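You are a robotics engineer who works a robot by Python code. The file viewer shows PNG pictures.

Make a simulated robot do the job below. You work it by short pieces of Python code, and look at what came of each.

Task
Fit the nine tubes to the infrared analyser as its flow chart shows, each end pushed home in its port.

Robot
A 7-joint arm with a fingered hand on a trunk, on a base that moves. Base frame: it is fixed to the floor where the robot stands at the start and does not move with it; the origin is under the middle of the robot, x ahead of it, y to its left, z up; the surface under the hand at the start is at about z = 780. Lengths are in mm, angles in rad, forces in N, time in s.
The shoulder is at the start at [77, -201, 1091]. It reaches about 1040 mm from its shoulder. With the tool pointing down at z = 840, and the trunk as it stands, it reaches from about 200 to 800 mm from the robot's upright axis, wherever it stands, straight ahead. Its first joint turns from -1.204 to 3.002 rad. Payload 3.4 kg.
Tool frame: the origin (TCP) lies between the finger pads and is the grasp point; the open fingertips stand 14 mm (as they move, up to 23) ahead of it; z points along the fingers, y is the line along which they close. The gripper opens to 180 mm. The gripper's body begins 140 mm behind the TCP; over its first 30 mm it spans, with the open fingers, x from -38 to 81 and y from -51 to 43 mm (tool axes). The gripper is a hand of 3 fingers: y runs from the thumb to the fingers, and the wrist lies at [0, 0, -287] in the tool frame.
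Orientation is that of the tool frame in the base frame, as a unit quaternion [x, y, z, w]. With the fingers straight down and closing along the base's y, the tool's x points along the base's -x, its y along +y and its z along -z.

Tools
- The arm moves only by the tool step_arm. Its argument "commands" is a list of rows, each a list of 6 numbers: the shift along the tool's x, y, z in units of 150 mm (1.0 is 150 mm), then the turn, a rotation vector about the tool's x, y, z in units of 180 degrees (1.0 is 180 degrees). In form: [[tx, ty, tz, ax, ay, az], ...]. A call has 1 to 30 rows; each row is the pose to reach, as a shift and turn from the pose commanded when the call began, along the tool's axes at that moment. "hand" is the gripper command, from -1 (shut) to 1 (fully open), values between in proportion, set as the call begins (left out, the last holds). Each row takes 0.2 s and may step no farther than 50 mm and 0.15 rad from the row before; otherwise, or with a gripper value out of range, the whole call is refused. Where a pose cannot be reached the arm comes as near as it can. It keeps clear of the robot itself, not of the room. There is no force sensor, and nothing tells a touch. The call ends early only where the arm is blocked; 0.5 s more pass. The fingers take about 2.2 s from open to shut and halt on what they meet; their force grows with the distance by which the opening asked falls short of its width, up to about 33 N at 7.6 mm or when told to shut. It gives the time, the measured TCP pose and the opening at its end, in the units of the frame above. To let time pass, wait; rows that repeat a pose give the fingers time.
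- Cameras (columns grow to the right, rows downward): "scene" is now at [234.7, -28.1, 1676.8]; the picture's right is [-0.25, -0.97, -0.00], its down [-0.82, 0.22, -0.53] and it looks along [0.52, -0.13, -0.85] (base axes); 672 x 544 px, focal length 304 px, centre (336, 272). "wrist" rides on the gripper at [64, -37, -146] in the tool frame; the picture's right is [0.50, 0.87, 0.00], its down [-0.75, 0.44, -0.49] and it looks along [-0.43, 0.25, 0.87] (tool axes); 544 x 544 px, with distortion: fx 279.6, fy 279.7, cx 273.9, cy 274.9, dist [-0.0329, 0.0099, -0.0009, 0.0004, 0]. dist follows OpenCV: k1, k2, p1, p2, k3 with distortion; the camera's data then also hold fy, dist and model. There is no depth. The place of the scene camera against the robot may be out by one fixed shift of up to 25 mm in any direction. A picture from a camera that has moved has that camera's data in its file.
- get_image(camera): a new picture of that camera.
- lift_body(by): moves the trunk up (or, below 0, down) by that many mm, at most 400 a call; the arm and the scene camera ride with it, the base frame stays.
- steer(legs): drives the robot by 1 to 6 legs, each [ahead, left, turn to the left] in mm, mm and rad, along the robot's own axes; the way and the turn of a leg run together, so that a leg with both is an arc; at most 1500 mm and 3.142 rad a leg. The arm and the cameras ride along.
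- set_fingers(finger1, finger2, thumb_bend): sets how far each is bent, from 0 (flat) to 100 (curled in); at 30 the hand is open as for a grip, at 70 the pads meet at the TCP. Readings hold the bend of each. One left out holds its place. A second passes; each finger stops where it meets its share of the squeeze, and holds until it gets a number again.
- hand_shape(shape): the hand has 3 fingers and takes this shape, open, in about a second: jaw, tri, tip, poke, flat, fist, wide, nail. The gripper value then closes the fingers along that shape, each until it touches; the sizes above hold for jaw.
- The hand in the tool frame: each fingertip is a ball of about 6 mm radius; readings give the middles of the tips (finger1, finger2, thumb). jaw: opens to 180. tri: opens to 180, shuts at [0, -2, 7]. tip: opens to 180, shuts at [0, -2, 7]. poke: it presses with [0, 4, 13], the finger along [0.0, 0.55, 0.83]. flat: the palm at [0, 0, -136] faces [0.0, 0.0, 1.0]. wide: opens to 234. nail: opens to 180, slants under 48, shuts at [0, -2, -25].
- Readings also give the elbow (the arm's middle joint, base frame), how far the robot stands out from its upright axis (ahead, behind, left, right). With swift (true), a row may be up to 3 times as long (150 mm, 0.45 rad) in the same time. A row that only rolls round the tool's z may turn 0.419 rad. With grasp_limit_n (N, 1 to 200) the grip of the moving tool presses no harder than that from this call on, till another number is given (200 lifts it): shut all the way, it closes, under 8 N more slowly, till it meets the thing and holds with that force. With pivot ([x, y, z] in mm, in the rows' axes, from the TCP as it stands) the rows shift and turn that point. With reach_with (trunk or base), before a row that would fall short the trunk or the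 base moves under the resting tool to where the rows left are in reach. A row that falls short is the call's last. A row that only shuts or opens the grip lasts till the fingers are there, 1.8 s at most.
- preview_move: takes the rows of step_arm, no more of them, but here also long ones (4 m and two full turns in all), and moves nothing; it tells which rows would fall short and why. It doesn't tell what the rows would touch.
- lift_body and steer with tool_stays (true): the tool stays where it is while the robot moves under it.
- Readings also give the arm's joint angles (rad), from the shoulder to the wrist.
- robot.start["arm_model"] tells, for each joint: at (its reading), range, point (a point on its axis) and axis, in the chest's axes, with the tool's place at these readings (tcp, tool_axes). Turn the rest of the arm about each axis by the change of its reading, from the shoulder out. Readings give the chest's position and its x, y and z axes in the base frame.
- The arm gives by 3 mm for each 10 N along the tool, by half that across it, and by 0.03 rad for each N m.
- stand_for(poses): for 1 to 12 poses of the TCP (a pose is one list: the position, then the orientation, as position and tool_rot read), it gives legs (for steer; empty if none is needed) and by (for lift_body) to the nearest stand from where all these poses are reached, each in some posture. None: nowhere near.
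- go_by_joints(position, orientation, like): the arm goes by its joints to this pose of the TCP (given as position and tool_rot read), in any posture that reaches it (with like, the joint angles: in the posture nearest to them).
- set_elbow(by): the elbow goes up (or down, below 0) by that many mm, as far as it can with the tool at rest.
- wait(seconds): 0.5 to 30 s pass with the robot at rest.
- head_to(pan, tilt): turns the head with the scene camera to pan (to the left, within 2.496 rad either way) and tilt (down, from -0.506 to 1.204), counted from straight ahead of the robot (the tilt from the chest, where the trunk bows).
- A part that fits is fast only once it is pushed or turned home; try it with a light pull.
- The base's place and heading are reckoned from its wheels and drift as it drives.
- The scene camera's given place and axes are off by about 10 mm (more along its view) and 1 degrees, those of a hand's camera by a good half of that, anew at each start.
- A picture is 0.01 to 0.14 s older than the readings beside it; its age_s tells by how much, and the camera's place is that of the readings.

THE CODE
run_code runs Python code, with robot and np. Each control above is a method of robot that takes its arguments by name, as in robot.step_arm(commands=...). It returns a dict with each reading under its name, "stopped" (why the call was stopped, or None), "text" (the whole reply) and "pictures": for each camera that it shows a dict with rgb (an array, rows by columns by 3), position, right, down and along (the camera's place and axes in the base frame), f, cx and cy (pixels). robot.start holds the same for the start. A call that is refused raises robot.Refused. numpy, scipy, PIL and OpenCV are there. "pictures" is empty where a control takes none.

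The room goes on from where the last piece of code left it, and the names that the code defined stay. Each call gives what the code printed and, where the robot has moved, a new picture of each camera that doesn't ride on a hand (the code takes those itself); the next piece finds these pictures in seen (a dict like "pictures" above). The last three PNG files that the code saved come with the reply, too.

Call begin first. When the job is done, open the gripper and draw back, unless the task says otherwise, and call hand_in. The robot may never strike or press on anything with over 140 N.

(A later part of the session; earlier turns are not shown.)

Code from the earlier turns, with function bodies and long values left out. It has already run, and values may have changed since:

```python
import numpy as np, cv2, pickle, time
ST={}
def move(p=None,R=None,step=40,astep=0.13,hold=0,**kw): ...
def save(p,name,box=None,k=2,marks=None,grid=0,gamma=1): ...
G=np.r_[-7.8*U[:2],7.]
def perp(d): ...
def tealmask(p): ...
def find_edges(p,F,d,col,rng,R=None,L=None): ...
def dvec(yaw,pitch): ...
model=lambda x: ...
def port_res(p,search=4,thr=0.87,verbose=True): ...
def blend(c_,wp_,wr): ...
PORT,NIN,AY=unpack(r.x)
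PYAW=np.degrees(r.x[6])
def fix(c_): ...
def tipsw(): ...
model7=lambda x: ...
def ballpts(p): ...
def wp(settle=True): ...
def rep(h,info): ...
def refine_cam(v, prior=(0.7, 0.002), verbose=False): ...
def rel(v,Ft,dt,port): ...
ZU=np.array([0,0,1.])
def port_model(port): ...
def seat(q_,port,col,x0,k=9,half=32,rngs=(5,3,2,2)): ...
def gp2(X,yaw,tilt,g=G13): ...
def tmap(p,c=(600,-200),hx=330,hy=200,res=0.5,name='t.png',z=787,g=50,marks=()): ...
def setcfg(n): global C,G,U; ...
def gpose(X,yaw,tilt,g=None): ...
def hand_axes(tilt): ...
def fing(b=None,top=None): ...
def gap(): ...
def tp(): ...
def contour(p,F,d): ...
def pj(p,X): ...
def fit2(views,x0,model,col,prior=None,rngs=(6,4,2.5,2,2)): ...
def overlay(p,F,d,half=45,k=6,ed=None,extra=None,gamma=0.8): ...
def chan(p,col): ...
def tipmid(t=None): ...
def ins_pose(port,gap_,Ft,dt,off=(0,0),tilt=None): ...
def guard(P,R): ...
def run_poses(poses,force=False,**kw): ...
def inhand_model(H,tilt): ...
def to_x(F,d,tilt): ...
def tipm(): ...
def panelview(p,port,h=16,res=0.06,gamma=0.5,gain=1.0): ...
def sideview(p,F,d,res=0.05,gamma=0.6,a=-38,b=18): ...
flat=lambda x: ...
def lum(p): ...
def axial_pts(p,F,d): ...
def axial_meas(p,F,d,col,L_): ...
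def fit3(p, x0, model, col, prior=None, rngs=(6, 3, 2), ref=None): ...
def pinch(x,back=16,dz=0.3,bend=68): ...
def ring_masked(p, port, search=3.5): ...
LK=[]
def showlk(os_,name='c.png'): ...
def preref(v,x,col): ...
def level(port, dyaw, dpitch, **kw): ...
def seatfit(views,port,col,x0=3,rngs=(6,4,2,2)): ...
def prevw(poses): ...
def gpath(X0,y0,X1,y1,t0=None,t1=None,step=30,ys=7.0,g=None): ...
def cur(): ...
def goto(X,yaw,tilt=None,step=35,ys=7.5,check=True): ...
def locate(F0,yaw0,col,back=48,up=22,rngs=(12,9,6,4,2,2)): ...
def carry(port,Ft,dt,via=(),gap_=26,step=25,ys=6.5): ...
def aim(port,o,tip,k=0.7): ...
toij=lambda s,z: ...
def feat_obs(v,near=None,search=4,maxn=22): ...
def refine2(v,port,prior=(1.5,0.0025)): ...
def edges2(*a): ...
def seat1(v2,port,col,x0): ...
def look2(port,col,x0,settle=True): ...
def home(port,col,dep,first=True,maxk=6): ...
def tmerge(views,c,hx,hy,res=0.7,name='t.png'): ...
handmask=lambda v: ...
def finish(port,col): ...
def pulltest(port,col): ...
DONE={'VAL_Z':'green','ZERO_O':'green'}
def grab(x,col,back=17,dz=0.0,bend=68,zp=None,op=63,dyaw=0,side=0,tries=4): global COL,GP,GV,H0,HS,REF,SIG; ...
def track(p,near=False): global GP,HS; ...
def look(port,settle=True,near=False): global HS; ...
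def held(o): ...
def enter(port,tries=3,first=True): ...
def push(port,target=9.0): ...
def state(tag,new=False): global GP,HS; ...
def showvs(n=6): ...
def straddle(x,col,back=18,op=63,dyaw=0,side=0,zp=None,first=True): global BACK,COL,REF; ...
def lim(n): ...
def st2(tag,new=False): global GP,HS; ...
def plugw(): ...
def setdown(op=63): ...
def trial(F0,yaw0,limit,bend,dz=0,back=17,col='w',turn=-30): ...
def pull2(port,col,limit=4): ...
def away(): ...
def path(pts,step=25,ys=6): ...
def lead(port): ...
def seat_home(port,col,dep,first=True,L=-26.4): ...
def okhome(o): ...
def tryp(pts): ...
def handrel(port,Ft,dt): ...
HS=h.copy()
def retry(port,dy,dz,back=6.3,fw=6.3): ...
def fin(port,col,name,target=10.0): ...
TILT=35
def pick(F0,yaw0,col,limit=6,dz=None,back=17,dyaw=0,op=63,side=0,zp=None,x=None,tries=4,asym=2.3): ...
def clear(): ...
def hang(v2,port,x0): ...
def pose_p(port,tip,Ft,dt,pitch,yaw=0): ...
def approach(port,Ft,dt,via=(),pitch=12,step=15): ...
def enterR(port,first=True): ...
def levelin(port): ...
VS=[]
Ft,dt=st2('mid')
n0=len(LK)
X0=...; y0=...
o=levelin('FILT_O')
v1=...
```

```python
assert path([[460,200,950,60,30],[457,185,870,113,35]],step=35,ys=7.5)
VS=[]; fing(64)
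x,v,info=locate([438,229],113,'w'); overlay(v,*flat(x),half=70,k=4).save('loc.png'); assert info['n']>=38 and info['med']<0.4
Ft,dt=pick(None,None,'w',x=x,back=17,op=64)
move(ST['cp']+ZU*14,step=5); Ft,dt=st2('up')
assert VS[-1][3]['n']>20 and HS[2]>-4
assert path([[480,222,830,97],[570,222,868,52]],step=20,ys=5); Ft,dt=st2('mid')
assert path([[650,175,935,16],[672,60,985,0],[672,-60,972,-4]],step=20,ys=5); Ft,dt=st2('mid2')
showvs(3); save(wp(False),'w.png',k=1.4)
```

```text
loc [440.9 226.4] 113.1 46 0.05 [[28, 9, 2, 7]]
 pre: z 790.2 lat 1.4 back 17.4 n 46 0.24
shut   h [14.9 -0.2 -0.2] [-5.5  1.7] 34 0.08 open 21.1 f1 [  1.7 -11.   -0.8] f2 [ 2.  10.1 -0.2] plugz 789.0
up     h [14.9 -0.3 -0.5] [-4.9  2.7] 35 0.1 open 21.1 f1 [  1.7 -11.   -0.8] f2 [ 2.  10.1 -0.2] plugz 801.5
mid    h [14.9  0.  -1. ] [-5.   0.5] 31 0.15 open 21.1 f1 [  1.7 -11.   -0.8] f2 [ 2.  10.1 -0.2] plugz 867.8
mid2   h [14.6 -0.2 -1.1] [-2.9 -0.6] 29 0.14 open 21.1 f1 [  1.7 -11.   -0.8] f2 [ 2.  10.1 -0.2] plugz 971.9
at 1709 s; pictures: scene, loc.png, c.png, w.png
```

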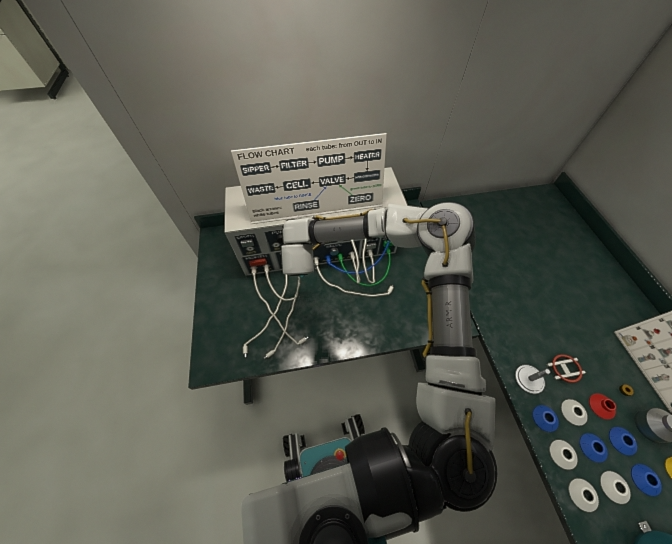

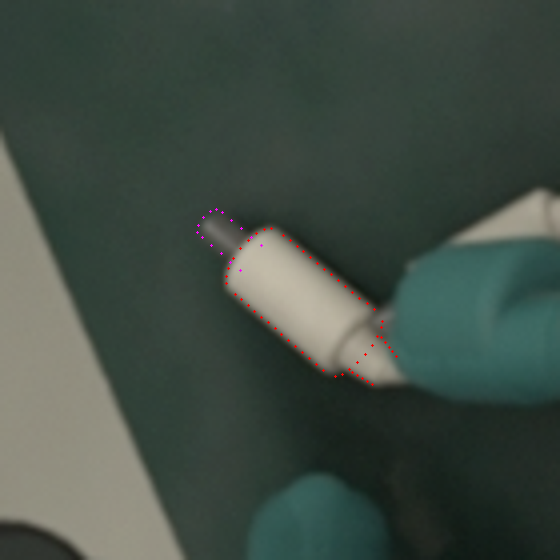

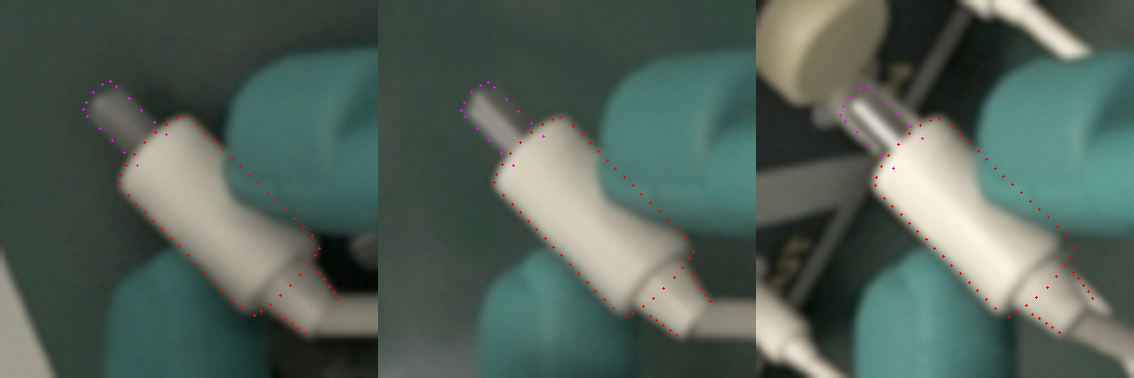

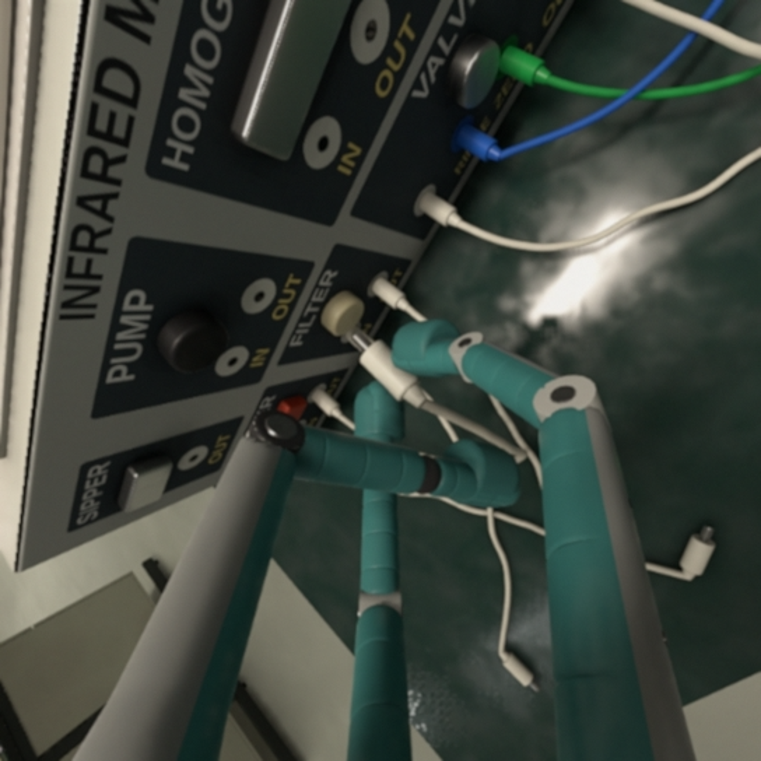

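```python
def upper(port,Ft,dt,pitch=6):
    n0=len(LK); P,R=pose_p(port,-13,Ft,dt,pitch); Xe=P+R@G
    assert path([list(Xe-NIN*16)+[PYAW-np.degrees(HS[3]),TILT+pitch-np.degrees(HS[4])]],step=15,ys=5); move(P+AY*1.8,R,step=7)
    ok=enterR(port); print(ok); showlk(LK[n0:][-4:]); return ok
ok=upper('HOM_I',Ft,dt)
```

```text
h [14.7 -0.2 -1.1] [-3.5  0.1] 29 0.14 ax 0.2 | tip [-13.3  -0.6   0.8] [0.6 6.3] n 24 give [-0.4 -2.7  0.5] open 21.1
  h [15.4 -0.3 -0.3] [-6.9  7.5] 31 0.17 ax -3.5 | tip [-8.   2.6  4.5] [ 4.  13.7] n 23 give [-0.2 -1.8  0.6] open 21.1
  h [14.  -1.7  0.4] [-5.6  5. ] 32 0.21 ax nan | tip [-1.  -1.4 -1.7] [ 2.6 11.2] n 23 give [-2.  -2.5  0.9] open 22.8
knuckle 44.3 cam 89.1 tilt 41.6
False
at 1716 s; pictures: scene, c.png
```

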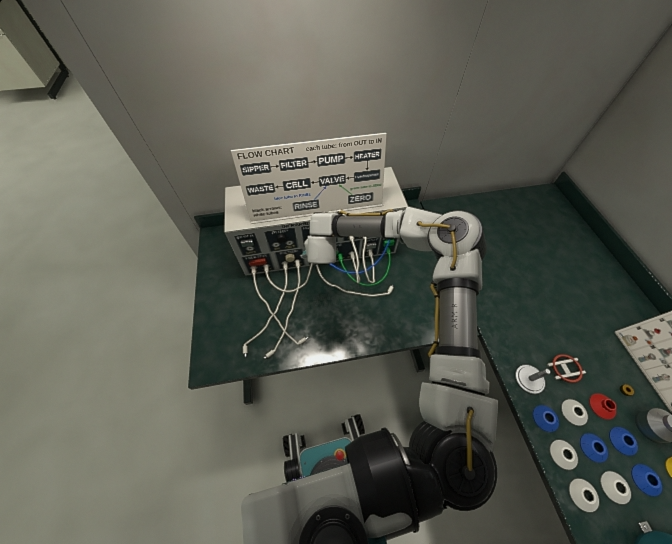

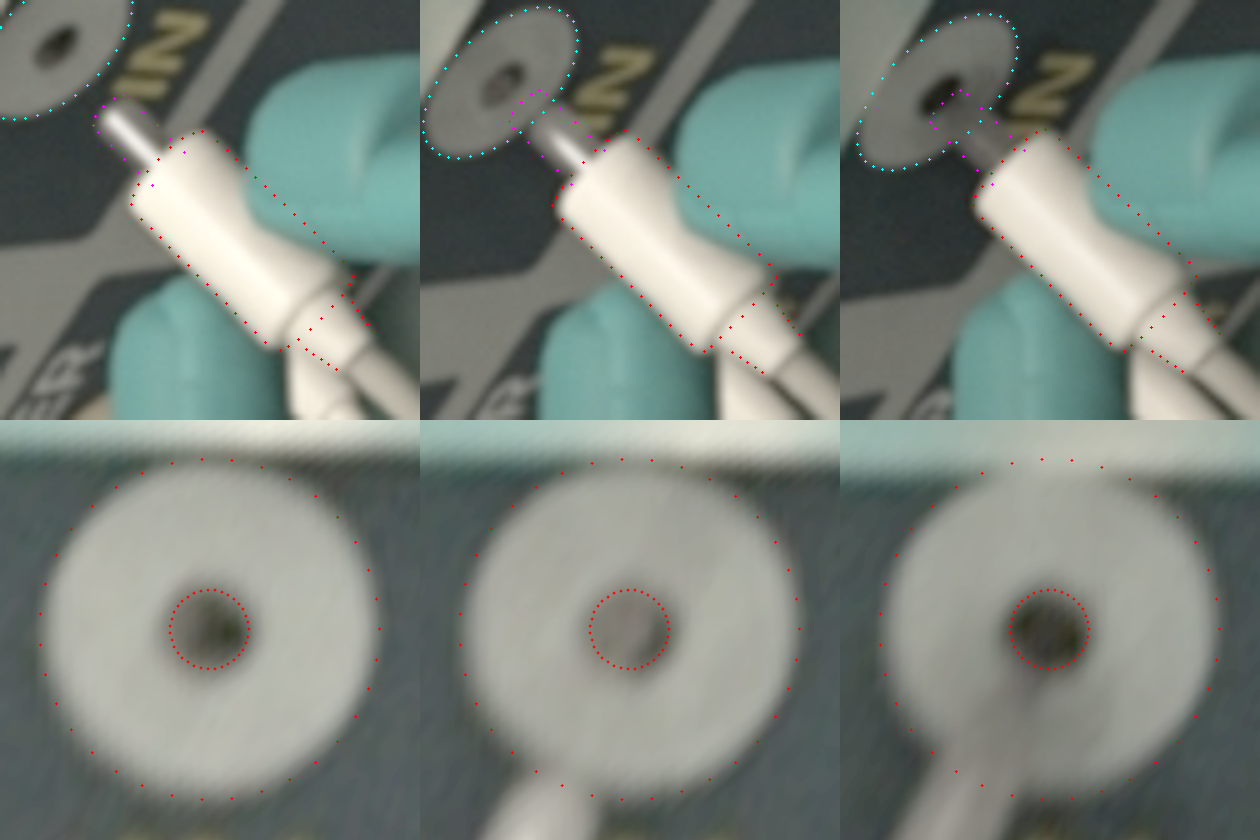

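```python
def enterR(port):
    global HS
    o=look(port)
    if not held(o): print('not held'); return False
    if not abs(o['info']['ax'][0])<1.0: print('pin unclear'); return False
    Ft,dt,H1=o['Ft'],o['dt'],HS.copy()
    e=o['e']; move(ST['cp']-AY*e[1]-ZU*e[2]+NIN*(-8-e[0]),step=4); o=look(port)
    if not held(o): print('not held'); return False
    e=o['e']
    if not abs(o['info']['ax'][0])<0.8:
        e,_=rel(o['v'],Ft,dt,port); HS=to_x(Ft,dt,TILT); print('  using first pose',e.round(1))
    P0=ST['cp']-AY*e[1]-ZU*(e[2]+0.1); H1=HS.copy()
    run_poses([(P0+NIN*(t-e[0]),ST['cR']) for t in (-5,-2.5,-1.2,0,1,2,3.0)]); o=look(port,near=True); print(clear())
    o['ang']=o['ang']-np.array([0,np.degrees(HS[4]-H1[4])*0.7])
    return o['e'][0]>1.7 and held(o)
move(ST['cp']-NIN*15,step=3); move(ST['cp']+ZU*4+AY*2,step=3); HS[3:]=np.radians([-3.5,0.3]); HS[:3]=[14.7,-0.2,-1.1]
n0=len(LK); ok=enterR('HOM_I'); print(ok); showlk(LK[n0:][-4:])
```

```text
h [15.5 -0.6 -2.9] [-4.4  1.5] 28 0.18 ax 0.1 | tip [-12.1  -0.7  -1.5] [1.5 7.9] n 24 give [-0.6 -2.2  1. ] open 23.1
  h [15.8 -0.3 -3.1] [-4.6  2. ] 30 0.2 ax 0.9 | tip [-8.   0.3 -0.6] [1.7 8.3] n 24 give [-0.8 -1.7  0.3] open 23.1
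  using first pose [-8.3  0.4 -0.6]
  h [15.5 -0.5 -2.6] [-5.   2.1] 30 0.15 ax nan | tip [ 3.1 -0.5  0.9] [2.1 8.4] n 23 give [-0.6 -2.4  0.8] open 23.1
knuckle 44.0 cam 88.7 tilt 41.6
True
at 1723 s; pictures: scene, c.png
```

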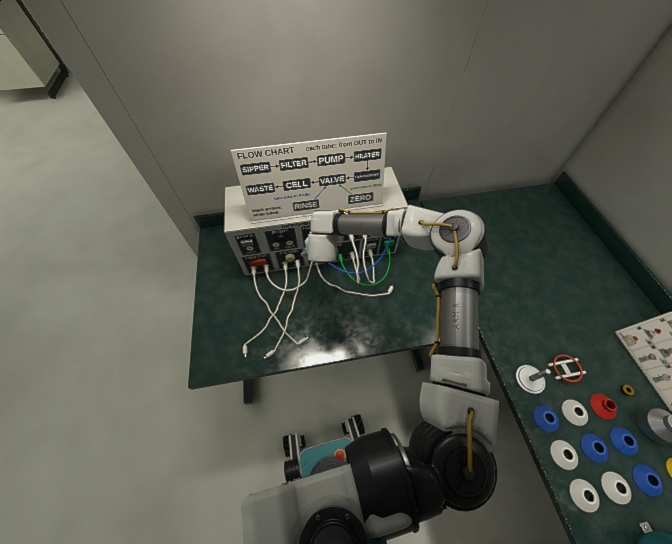

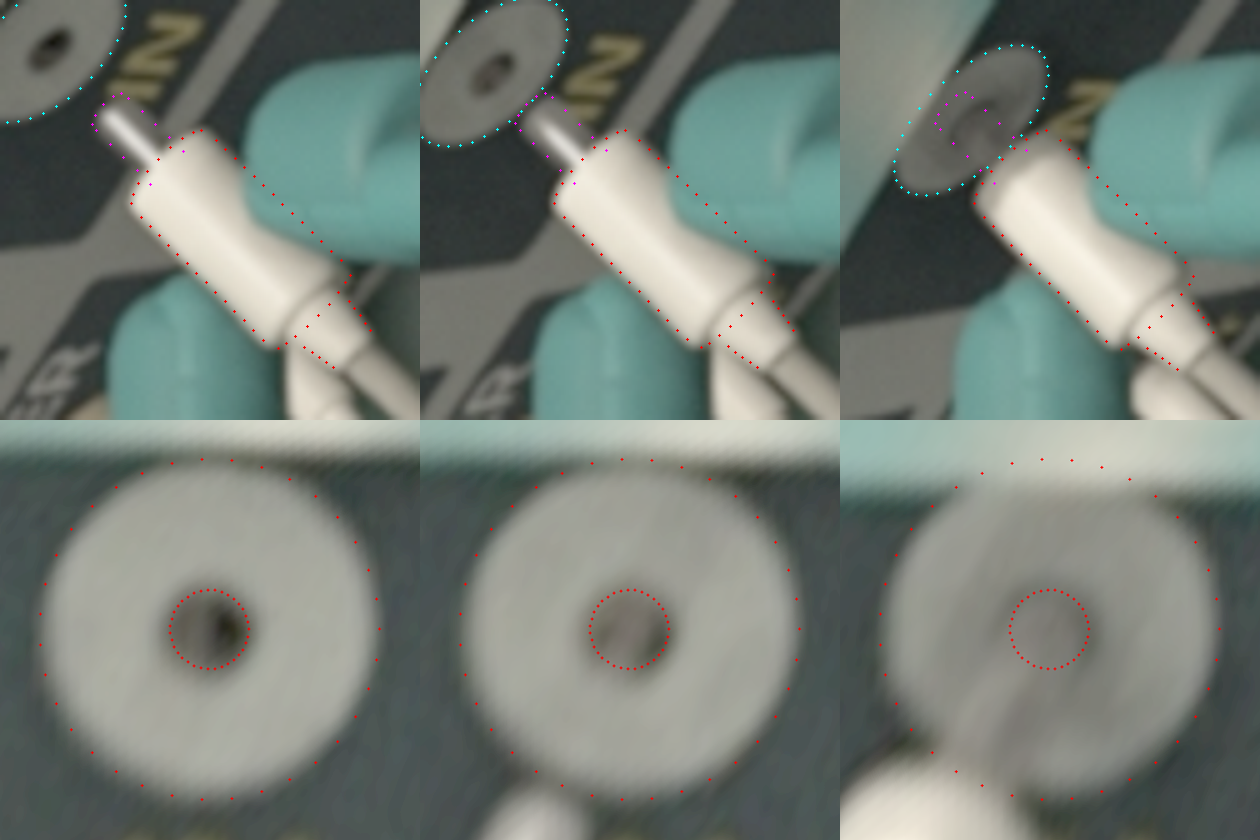

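```python
def fin2(port,name,target=10.3):
    o=levelin(port)
    if held(o) and o['e'][0]>3:
        LK[-1]['ang']=LK[-1]['ang']*0.5; fin(port,'w',name,target=target)
    else: showlk(LK[-1:])
    return port in DONE
fin2('HOM_I','W5')
```

```text
h [15.6 -0.5 -2.7] [-5.2  2.7] 27 0.2 ax nan | tip [ 5.7 -0.4  1. ] [0.7 3. ] n 15 give [-0.2 -2.4  1.2] open 23.1
knuckle 32.5 cam 67.9 tilt 35.1
  h [16.2 -0.6 -2.8] [-6.   6.5] 19 0.26 ax nan | tip [8.9 0.3 2.4] [1.5 6.7] n 22 give [-0.5 -2.1  0.8] open 23.1
  h [16.1 -0.6 -2.9] [-6.3  5.6] 19 0.18 ax nan | tip [10.3  0.5  2.5] [1.8 5.9] n 22 give [-0.4 -2.1  1.3] open 23.1
  seat gap 2.5 [1.  0.1] 41 0.26 | tips [-42.8  -2.2  -0.3] give [-0.5 -2.1  1.5] open 33.7 n 23
  seat gap 3.4 [0.2 0.1] 25 0.23 | tips [-33.1  -1.6   1.3] give [-0.7 -2.2  1.3] open 18.6 n 23
  seat gap 1.5 [3.  0.3] 24 0.24 | tips [-30.1   0.4   0.7] give [-0.9 -1.8  0.7] open 16.5 n 23
  seat gap 1.3 [2.8 0.3] 24 0.24 | tips [-30.    1.    0.7] give [-1.5 -1.7  1. ] open 17.9 n 23
  seat gap 0.0 [-0.6 -0. ] 22 0.27 | tips [-29.9  -0.2   1.9] give [-2.1 -2.   2.2] open 18.2 n 23
  seat gap 0.1 [-1.3  0. ] 28 0.3 | tips [-26.7   0.2  -1.8] give [-1.3 -1.8  0.6] open 22.7 n 23
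  lead -26.4
  pull grip 24.8
  seat gap -0.4 [-0.7  1.5] 42 0.3 | tips [-45.6  -2.    6.3] give [-0.1 -1.6  0.5] open 33.8 n 23
HOME HOM_I
at 1746 s; pictures: scene, c.png
```

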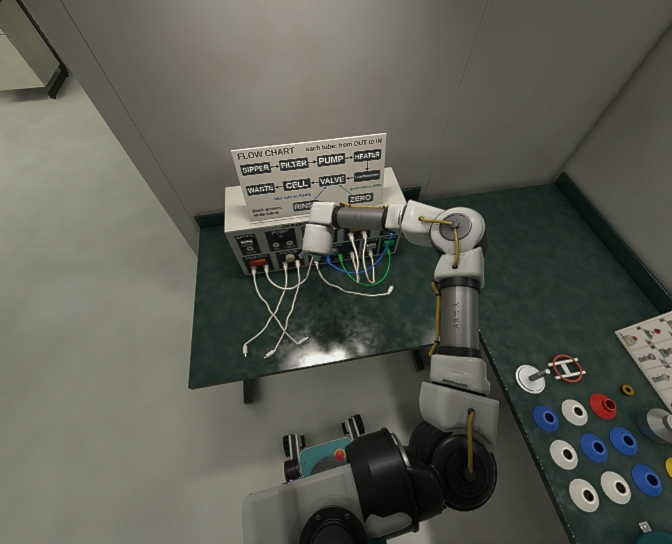

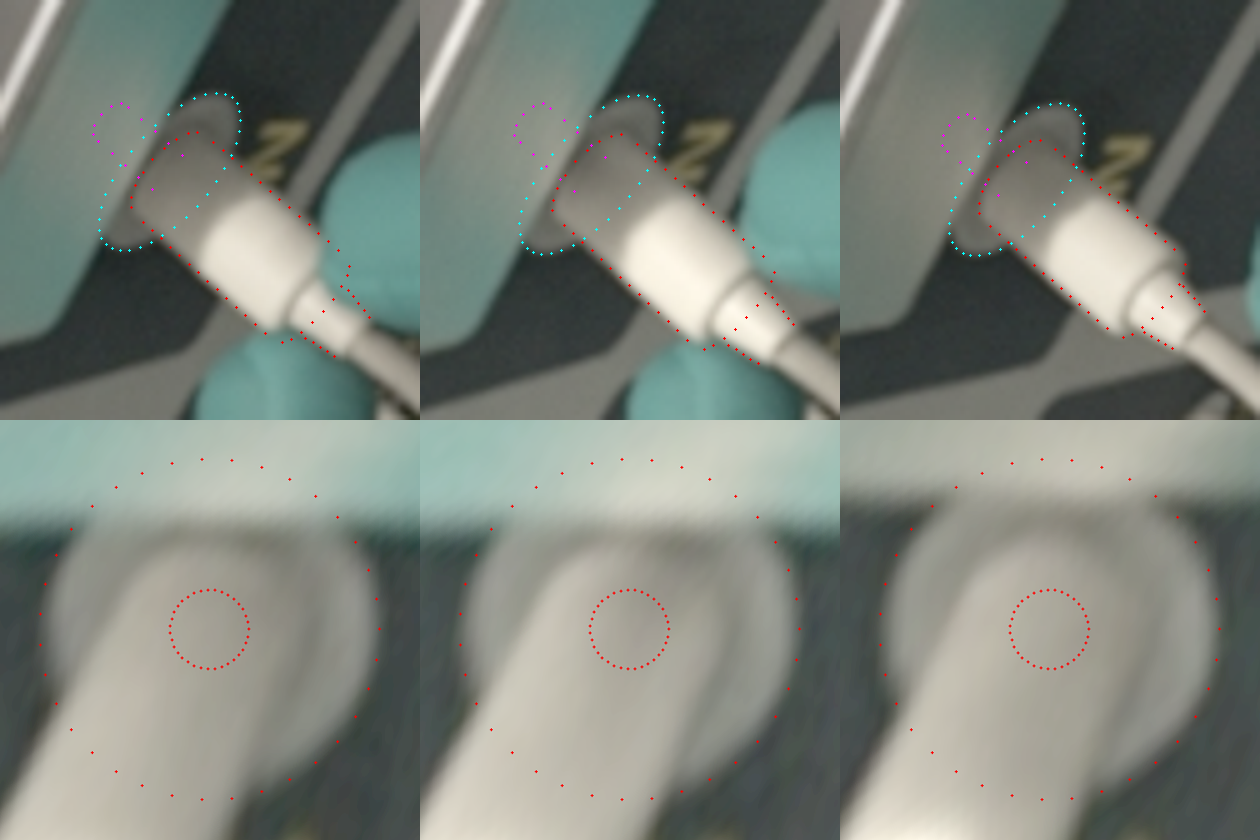

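```python
away(); assert path([[560,-180,1010,-15,35],[480,-330,920,-40,35],[540,-355,860,-40,35]],step=35,ys=7.5)
VS=[]; fing(63)
x,v,info=locate([592,-396],-40,'w'); overlay(v,*flat(x),half=90,k=3).save('loc.png'); assert info['n']>=40 and info['med']<0.4
Ft,dt=pick(None,None,'w',x=x,back=17)
move(ST['cp']+ZU*14,step=5); Ft,dt=st2('up')
assert VS[-1][3]['n']>20 and HS[2]>-4
assert path([[555,-360,830,-40],[545,-320,900,-35],[570,-240,960,-20]],step=20,ys=5); Ft,dt=st2('mid')
assert path([[660,-185,965,-5]],step=20,ys=5); Ft,dt=st2('mid2')
if VS[-1][3]['n']>20 and HS[2]>-4: ok=upper('HOM_O',Ft,dt)
else: showvs(3)
```

```text
loc [ 587.9 -395.8] -42.9 51 0.19 [[28, 9, 4, 10]]
 pre: z 789.4 lat -1.4 back 20.1 n 41 0.15
shut   h [19.6 -0.5 -0.6] [-0.7  0.1] 33 0.14 open 23.3 f1 [  1.9 -11.3  -0.3] f2 [-0.  11.9 -1.7] plugz 787.8
up     h [19.5 -0.4 -0.7] [-0.6 -0.9] 33 0.13 open 23.3 f1 [  1.9 -11.3  -0.3] f2 [-0.  11.9 -1.7] plugz 802.1
mid    h [19.6 -0.2 -0.3] [-0.1 -0.7] 34 0.33 open 23.3 f1 [  1.9 -11.3  -0.3] f2 [-0.  11.9 -1.7] plugz 959.1
mid2   h [19.5 -0.5 -0.8] [ 0.2 -2.2] 29 0.11 open 23.3 f1 [  1.9 -11.3  -0.3] f2 [-0.  11.9 -1.7] plugz 964.8
  h [19.7 -0.1 -0.5] [-1.4 -1.9] 32 0.15 ax 0.4 | tip [-13.7  -0.3   1.5] [1.5 6.2] n 23 give [-0.8 -2.6  1. ] open 23.3
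  h [20.  -0.2 -0.2] [-3.6  3.8] 33 0.22 ax -3.9 | tip [-8.   0.8  3.4] [ 3.6 11.8] n 23 give [-0.5 -3.1  0.8] open 23.3
  using first pose [-7.8 -0.5 -0.2]
  h [19.1 -0.2 -0.7] [-0.1  1.7] 35 0.21 ax nan | tip [ 2.8 -0.1  1.5] [0.1 9.7] n 22 give [-0.5 -2.6  0.6] open 23.2
knuckle 50.6 cam 101.1 tilt 43.2
True
at 1774 s; pictures: scene, loc.png, c.png
```

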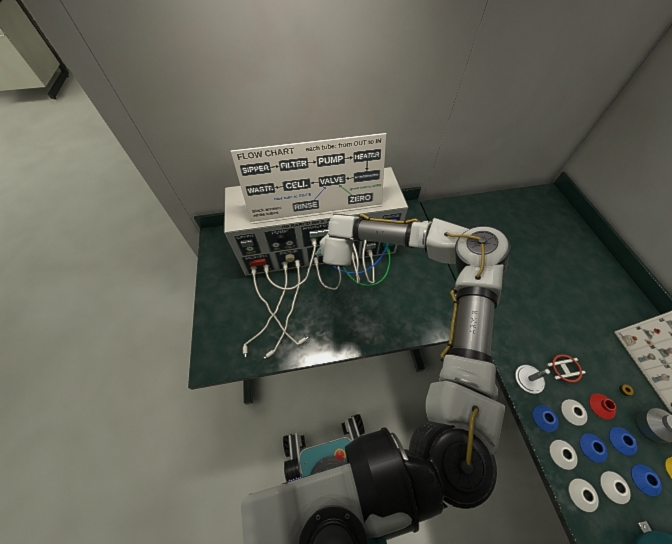

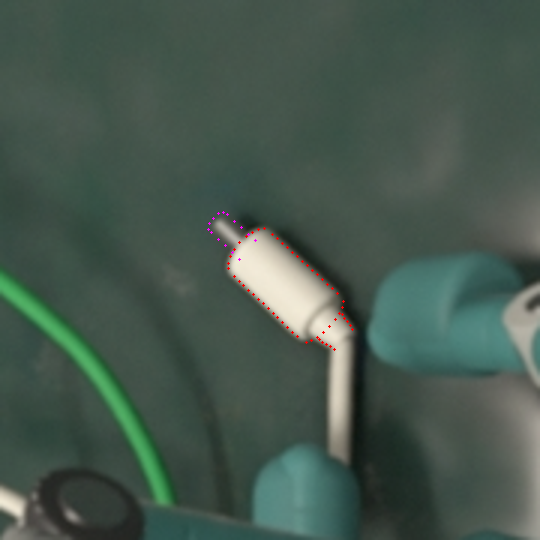

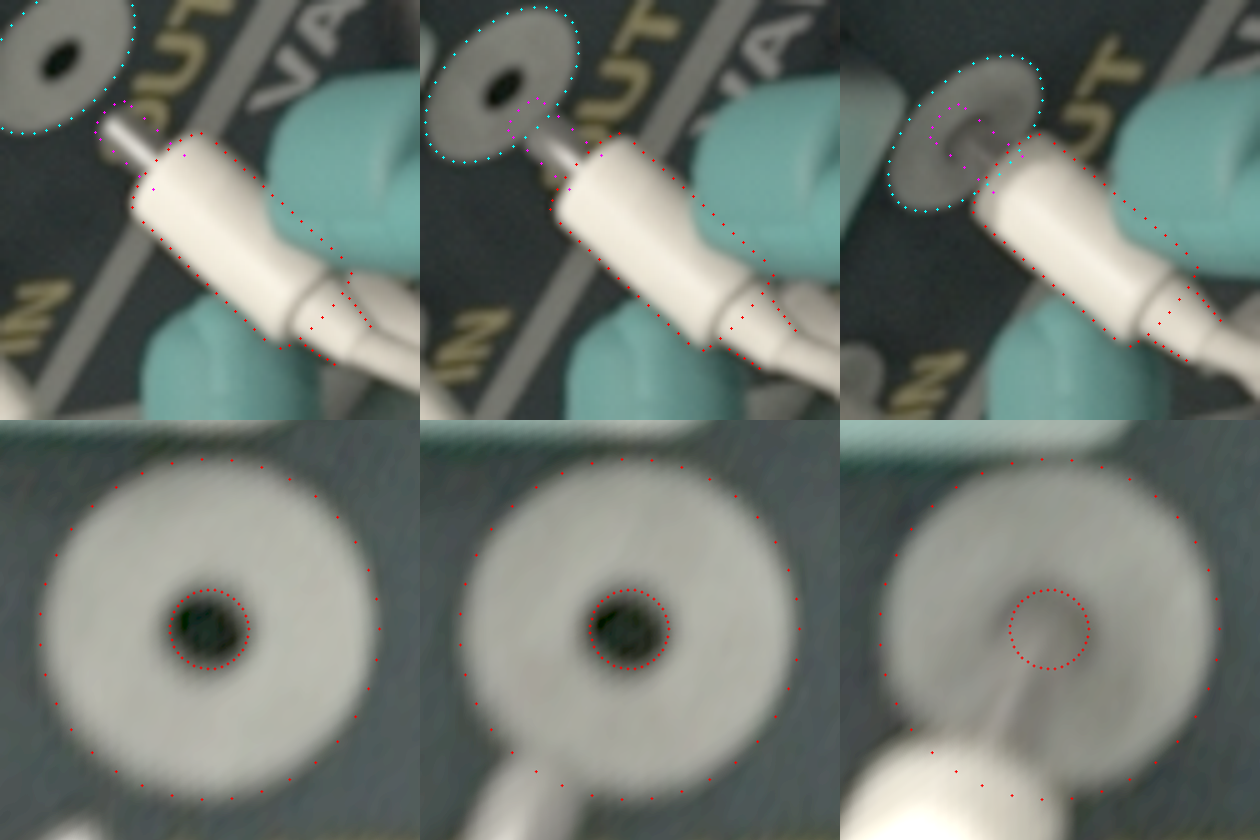

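```python
if fin2('HOM_O','W1'):
    away(); path([[600,-130,1030,-4,28],[430,100,1020,-4,20]]); v2=wp(); tmap(v2,(570,60),250,220,0.55); save(v2,'w.png',k=1.5)
```

```text
h [19.  -0.1 -0.4] [-1.2  0.9] 36 0.26 ax nan | tip [4.5 0.1 1.3] [1.3 3.5] n 22 give [-0.8 -3.   1. ] open 23.2
knuckle 40.6 cam 84.6 tilt 37.5
  h [19.  -0.2 -0.6] [-1.1  0.9] 25 0.12 ax nan | tip [7.4 0.4 1.4] [1.1 3.4] n 22 give [-0.9 -2.7  1.3] open 23.2
  h [18.9  0.3 -0.1] [-1.   1.4] 24 0.06 ax nan | tip [7.9 0.4 1.6] [1.1 3.9] n 21 give [-1.9 -2.7  1.3] open 22.0
push stalled at 7.9
  seat gap 3.9 [ 3.9 -0.1] 42 0.11 | tips [-44.1  -1.9  -0. ] give [-0.7 -1.9  1.2] open 33.6 n 16
  seat gap 5.1 [1.1 0.2] 26 0.19 | tips [-34.   -0.9   0.9] give [-1.1 -2.4  0.6] open 20.2 n 22
  seat gap 0.8 [0.  0.2] 23 0.29 | tips [-29.9  -0.8   1.1] give [-0.7 -2.8  0.2] open 17.9 n 22
  seat gap 0.7 [1.3 0. ] 25 0.29 | tips [-31.3   0.2  -0.7] give [-0.7 -2.3  0.5] open 19.1 n 22
  seat gap 0.1 [-1.1 -0.1] 23 0.3 | tips [-29.3  -0.3   1.1] give [-2.2 -2.5  1. ] open 18.3 n 22
  lead -27.9
  seat gap 0.2 [-1.  -0.1] 24 0.21 | tips [-28.5   0.1   1. ] give [-3.2 -2.7  1.1] open 19.1 n 22
  pull grip 24.4
  seat gap -0.2 [-0.5  1.1] 42 0.39 | tips [-47.   -1.9   7.6] give [-0.8 -2.3  1.1] open 34.5 n 22
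HOME HOM_O
at 1803 s; pictures: scene, c.png, t.png, w.png
```

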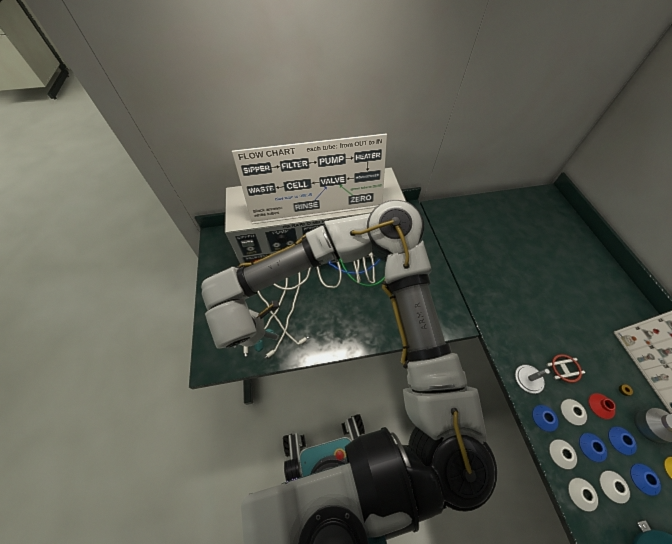

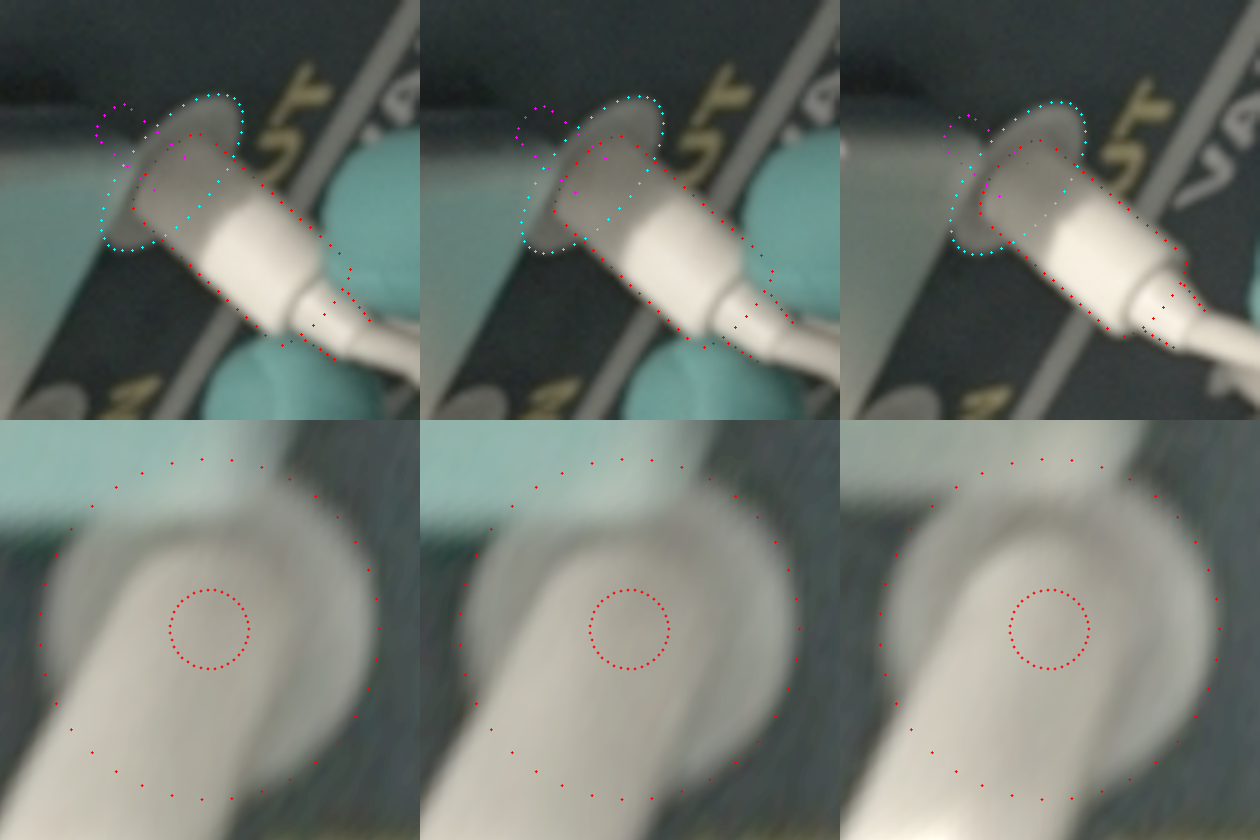

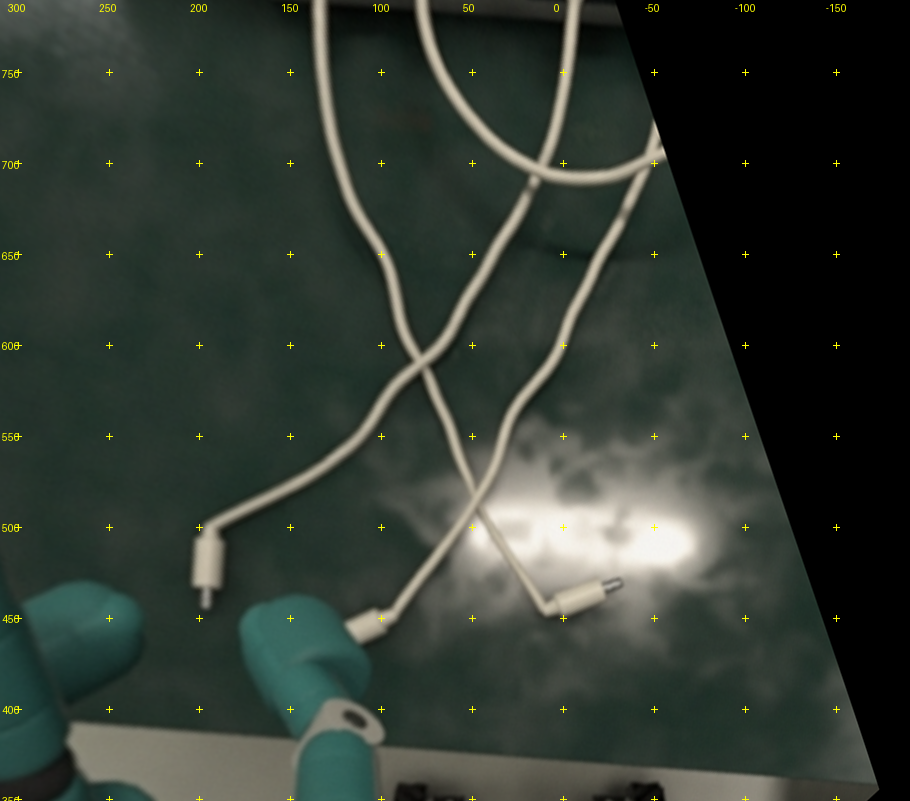

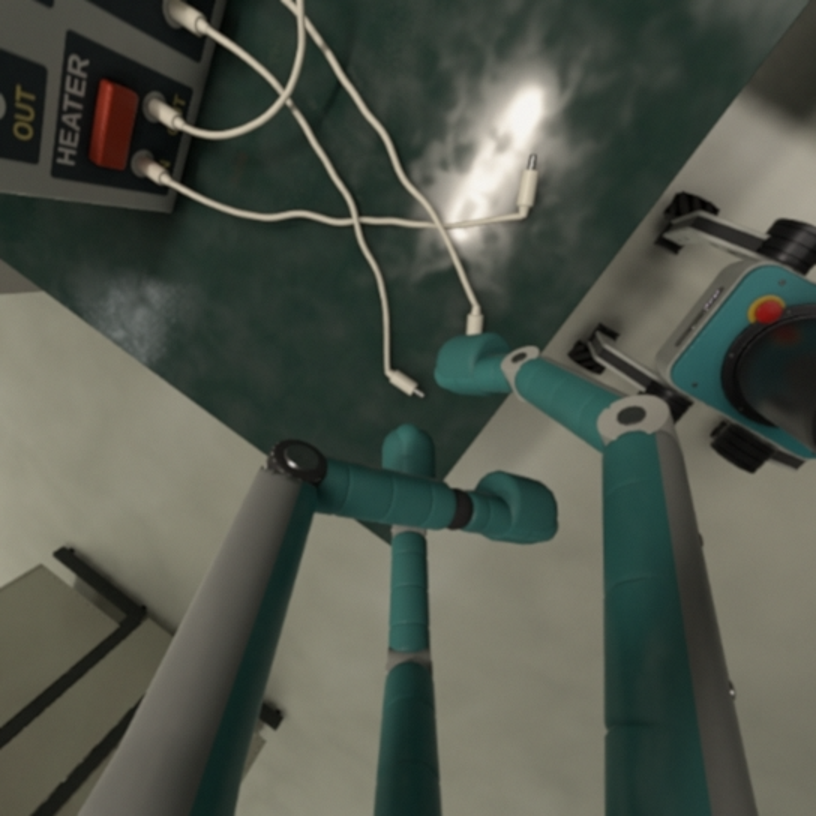

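```python
for tl,yw in ((35,150),(35,165),(35,178),(20,178),(10,178)):
    print(tl,yw,tryp([[480,180,930,90,tl],[500,196,850,yw,tl],[484,196,789,yw,tl]])[:150])
print(tryp([[450,100,900,115,35],[445,108,789,115,35],[440,-190,800,140,35]])[:150])
```

```text
35 150 every row is in reach
35 165 would fall short: row 9, 10 (row 9: joint 2, 4 at its end (1 is at the shoulder); short by 4.0 mm and 0.052 rad; another posture of the arm reaches th
35 178 would fall short: row 10, 11 (row 10: joint 2 at its end (1 is at the shoulder); short by 6.0 mm and 2.077 rad; the last pose is in reach with the tru
20 178 would fall short: row 10, 11 (row 10: joint 2 at its end (1 is at the shoulder); short by 5.0 mm and 1.326 rad; another posture of the arm reaches the
10 178 would fall short: row 10, 11 (row 10: joint 2, 5, 6, 7 at its end (1 is at the shoulder); short by 4.0 mm and 0.96 rad; another posture of the arm rea
every row is in reach
at 1803 s; pictures: scene
```

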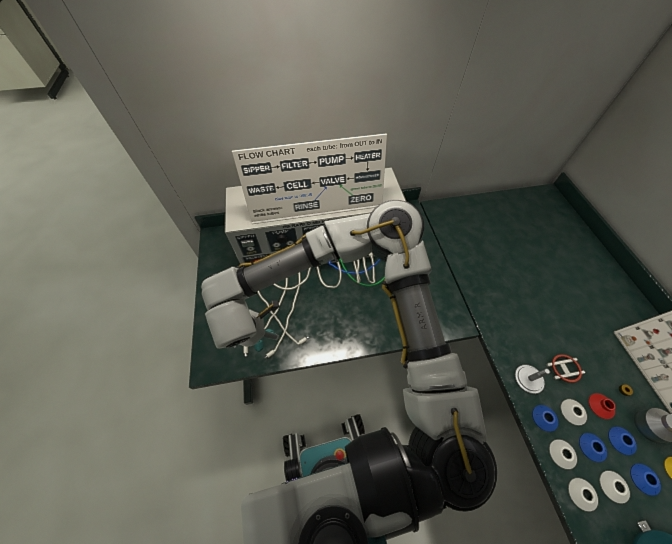

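```python
assert path([[455,95,950,70,30],[458,80,870,115,35]],step=35,ys=7.5)
VS=[]
Ft,dt=pick([438,124],115,'w',asym=3)
move(ST['cp']+ZU*14,step=5); st2('up')
assert path([[465,95,840,118],[455,-20,860,122],[475,-160,840,125],[492,-215,800,125]],step=20,ys=6); st2('laid'); setdown()
assert path([[470,-120,900,110,35],[468,150,860,90,35]],step=35); fing(69)
assert path([[468,172,820,90,35],[468,174,790.5,90,35]],step=8)
assert path([[470,195,790.5,90,35],[478,214,790.5,90,35]],step=4)
assert path([[476,206,800,90,35],[465,170,880,90,35]],step=12); fing(63); v1=wp(); tmap(v1,(500,190),130,100,0.3)
path([[440,20,1000,20,20],[430,-20,1020,-4,20]]); v2=wp(); tmap(v2,(570,-20),330,220,0.55,name='t2.png')
```

```text
loc [439.5 123.8] 114.8 50 0.13 [[28, 9, 4, 9]]
 pre: z 789.2 lat 0.7 back 16.8 n 47 0.2
shut   h [14.7 -0.5  0.3] [-0.7  0.5] 35 0.09 open 23.3 f1 [  1.5 -11.7  -0.7] f2 [ 1.5 11.6 -0. ] plugz 789.1
up     h [14.6 -0.6  0.3] [-0.6  0.7] 34 0.07 open 23.3 f1 [  1.5 -11.7  -0.7] f2 [ 1.5 11.6 -0. ] plugz 803.1
laid   h [14.7 -0.3 -0. ] [-0.9 -0.2] 26 0.07 open 23.3 f1 [  1.5 -11.7  -0.7] f2 [ 1.5 11.6 -0. ] plugz 801.1
at 1845 s; pictures: scene, t.png, t2.png
```

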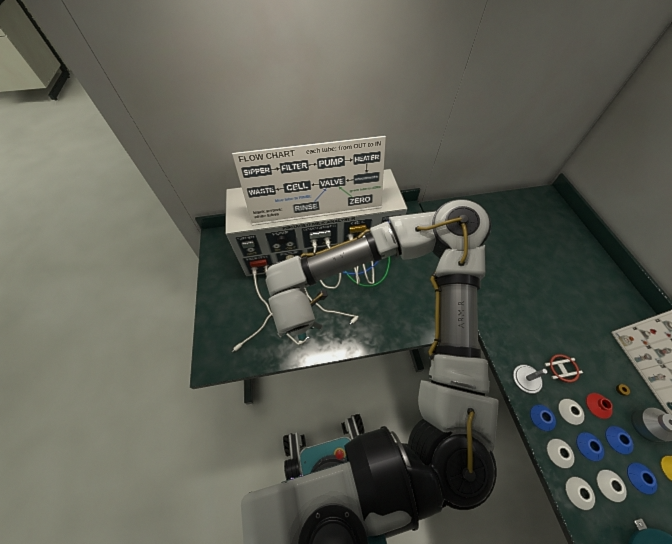

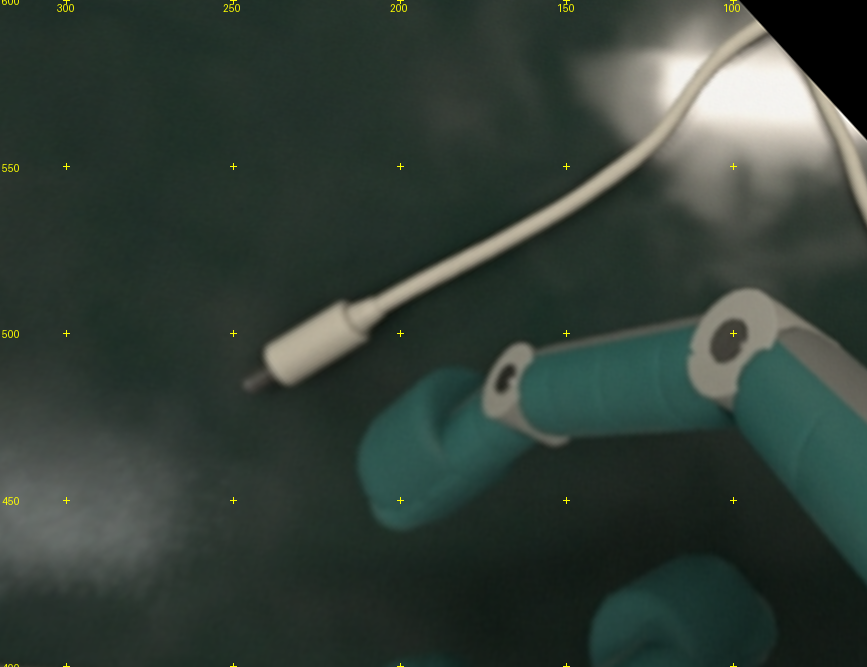

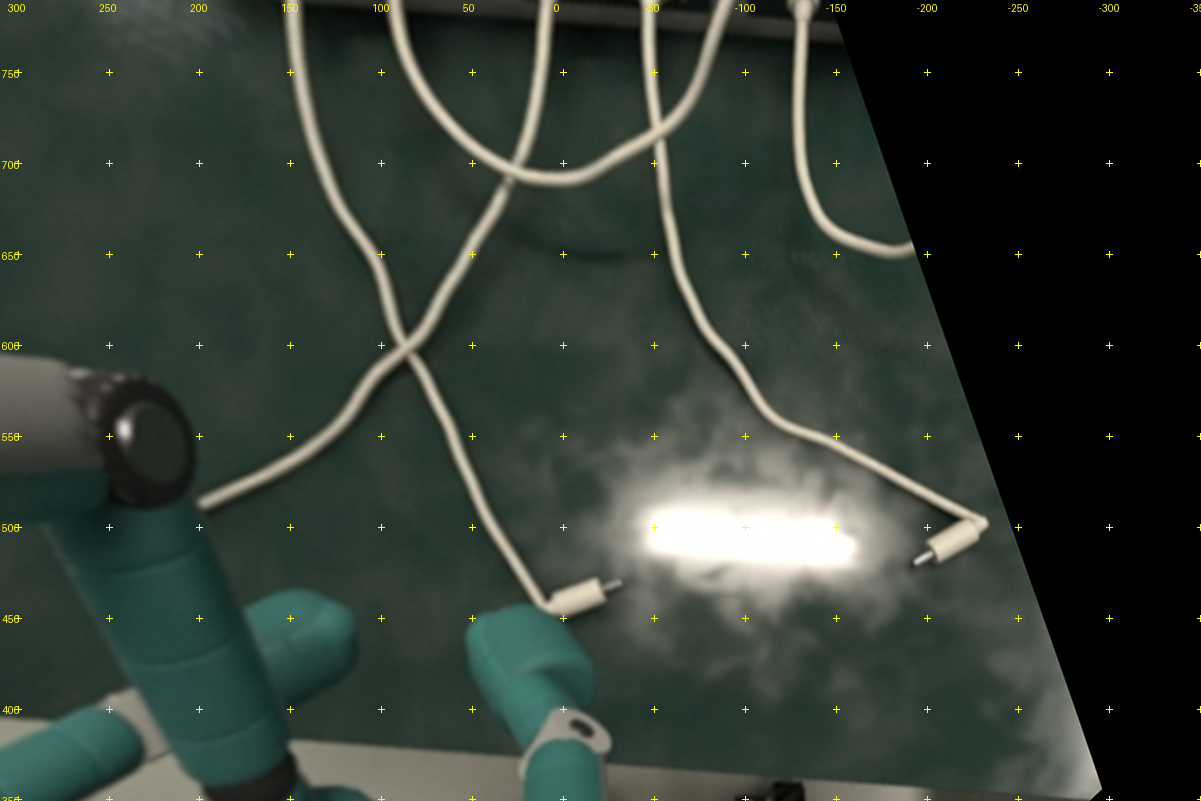

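```python
print(tryp([[480,180,930,90,35],[500,215,800,119,35],[460,80,860,125,35],[460,-80,789,138,35]])[:120])
assert path([[480,170,950,70,30],[512,195,870,119,35]],step=35,ys=7.5)
VS=[]
Ft,dt=pick([490,237],119,'w',asym=3)
move(ST['cp']+ZU*14,step=5); st2('up')
assert path([[510,205,840,120],[462,80,870,126],[448,-50,850,134],[450,-82,800,136]],step=20,ys=6); st2('laid'); setdown()
path([[450,-60,920,100,30],[430,-20,1020,-4,20]]); v2=wp(); tmap(v2,(570,-20),330,220,0.55)
```

```text
every row is in reach
loc [491.9 234. ] 121.3 49 0.12 [[28, 9, 4, 8]]
 pre: z 790.1 lat 0.4 back 17.8 n 47 0.12
shut   h [16.4 -0.8 -0.5] [-0.6  0.8] 35 0.06 open 22.4 f1 [  1.9 -10.1  -0.5] f2 [ 2.4 12.3 -1.3] plugz 787.3
up     h [16.9 -0.7 -0.2] [0.1 1.3] 37 0.04 open 22.2 f1 [  1.9 -10.1  -0.5] f2 [ 0.9 12.  -2.1] plugz 802.3
laid   h [17.  -0.6 -0.6] [1.7 4.2] 35 0.09 open 22.2 f1 [  1.9 -10.1  -0.5] f2 [ 0.9 12.  -2.1] plugz 799.4
at 1875 s; pictures: scene, t.png
```

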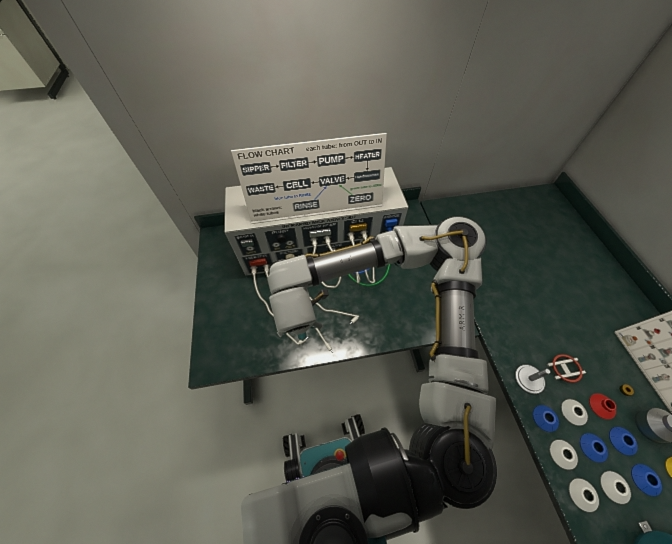

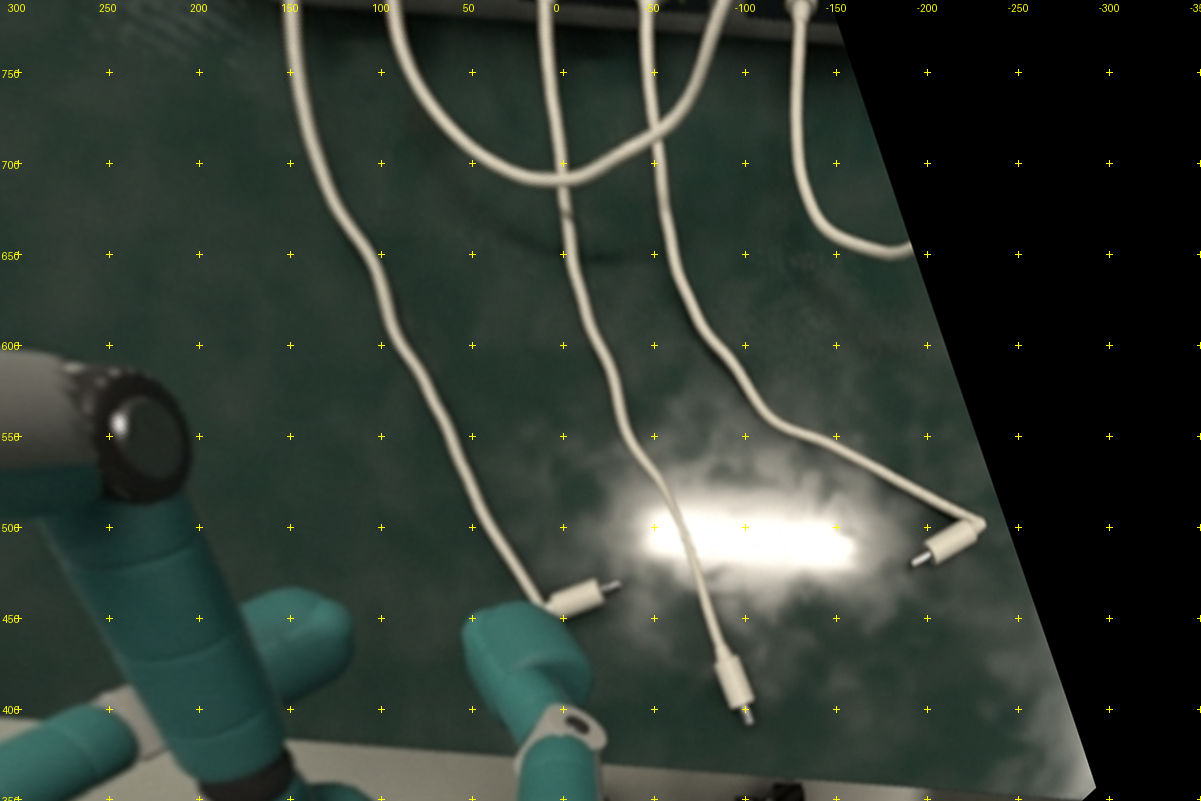

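```python
assert path([[450,20,930,-50,35],[452,20,870,-70,35]],step=35,ys=7.5)
VS=[]
Ft,dt=pick([466,-21],-70,'w',back=16,op=64)
move(ST['cp']+ZU*14+[3,0,0],step=5); Ft,dt=st2('up')
assert VS[-1][3]['n']>20 and HS[2]>-4
assert path([[485,-8,835,-62],[545,-25,905,-38]],step=20,ys=5); Ft,dt=st2('mid')
assert path([[650,-40,968,-8]],step=20,ys=5); Ft,dt=st2('mid2')
if VS[-1][3]['n']>20 and HS[2]>-4: ok=upper('PUMP_O',Ft,dt)
else: showvs(3)
```

```text
loc [462.7 -19.1] -69.2 48 0.2 [[28, 8, 4, 8]]
 pre: z 790.0 lat 1.2 back 20.6 n 40 0.17
shut   h [19.  -0.7 -1.1] [ 0.4 -0.7] 31 0.13 open 21.5 f1 [ 2.3 -9.6  0.5] f2 [ 0.8 11.8 -1.1] plugz 787.3
up     h [18.8 -0.7 -1.2] [ 2.6 -0.8] 30 0.14 open 21.7 f1 [ 2.3 -9.6  0.5] f2 [ 0.9 11.9 -2.2] plugz 802.0
mid    h [19.  -0.3 -1.6] [ 2.8 -0.4] 31 0.23 open 21.7 f1 [ 2.3 -9.6  0.5] f2 [ 0.9 11.9 -2.2] plugz 903.8
mid2   h [18.9 -0.3 -1.7] [ 3.5 -0.4] 33 0.25 open 21.7 f1 [ 2.3 -9.6  0.5] f2 [ 0.9 11.9 -2.2] plugz 966.4
  h [24.7 -0.6 -1.5] [ 15.2 -24.7] 27 0.28 ax nan | tip [ -9.6  -6.4 -13.8] [-10.4 -18. ] n 23 give [-0.1 -1.7  0.9] open 21.7
not held
False
at 1897 s; pictures: scene, c.png
```

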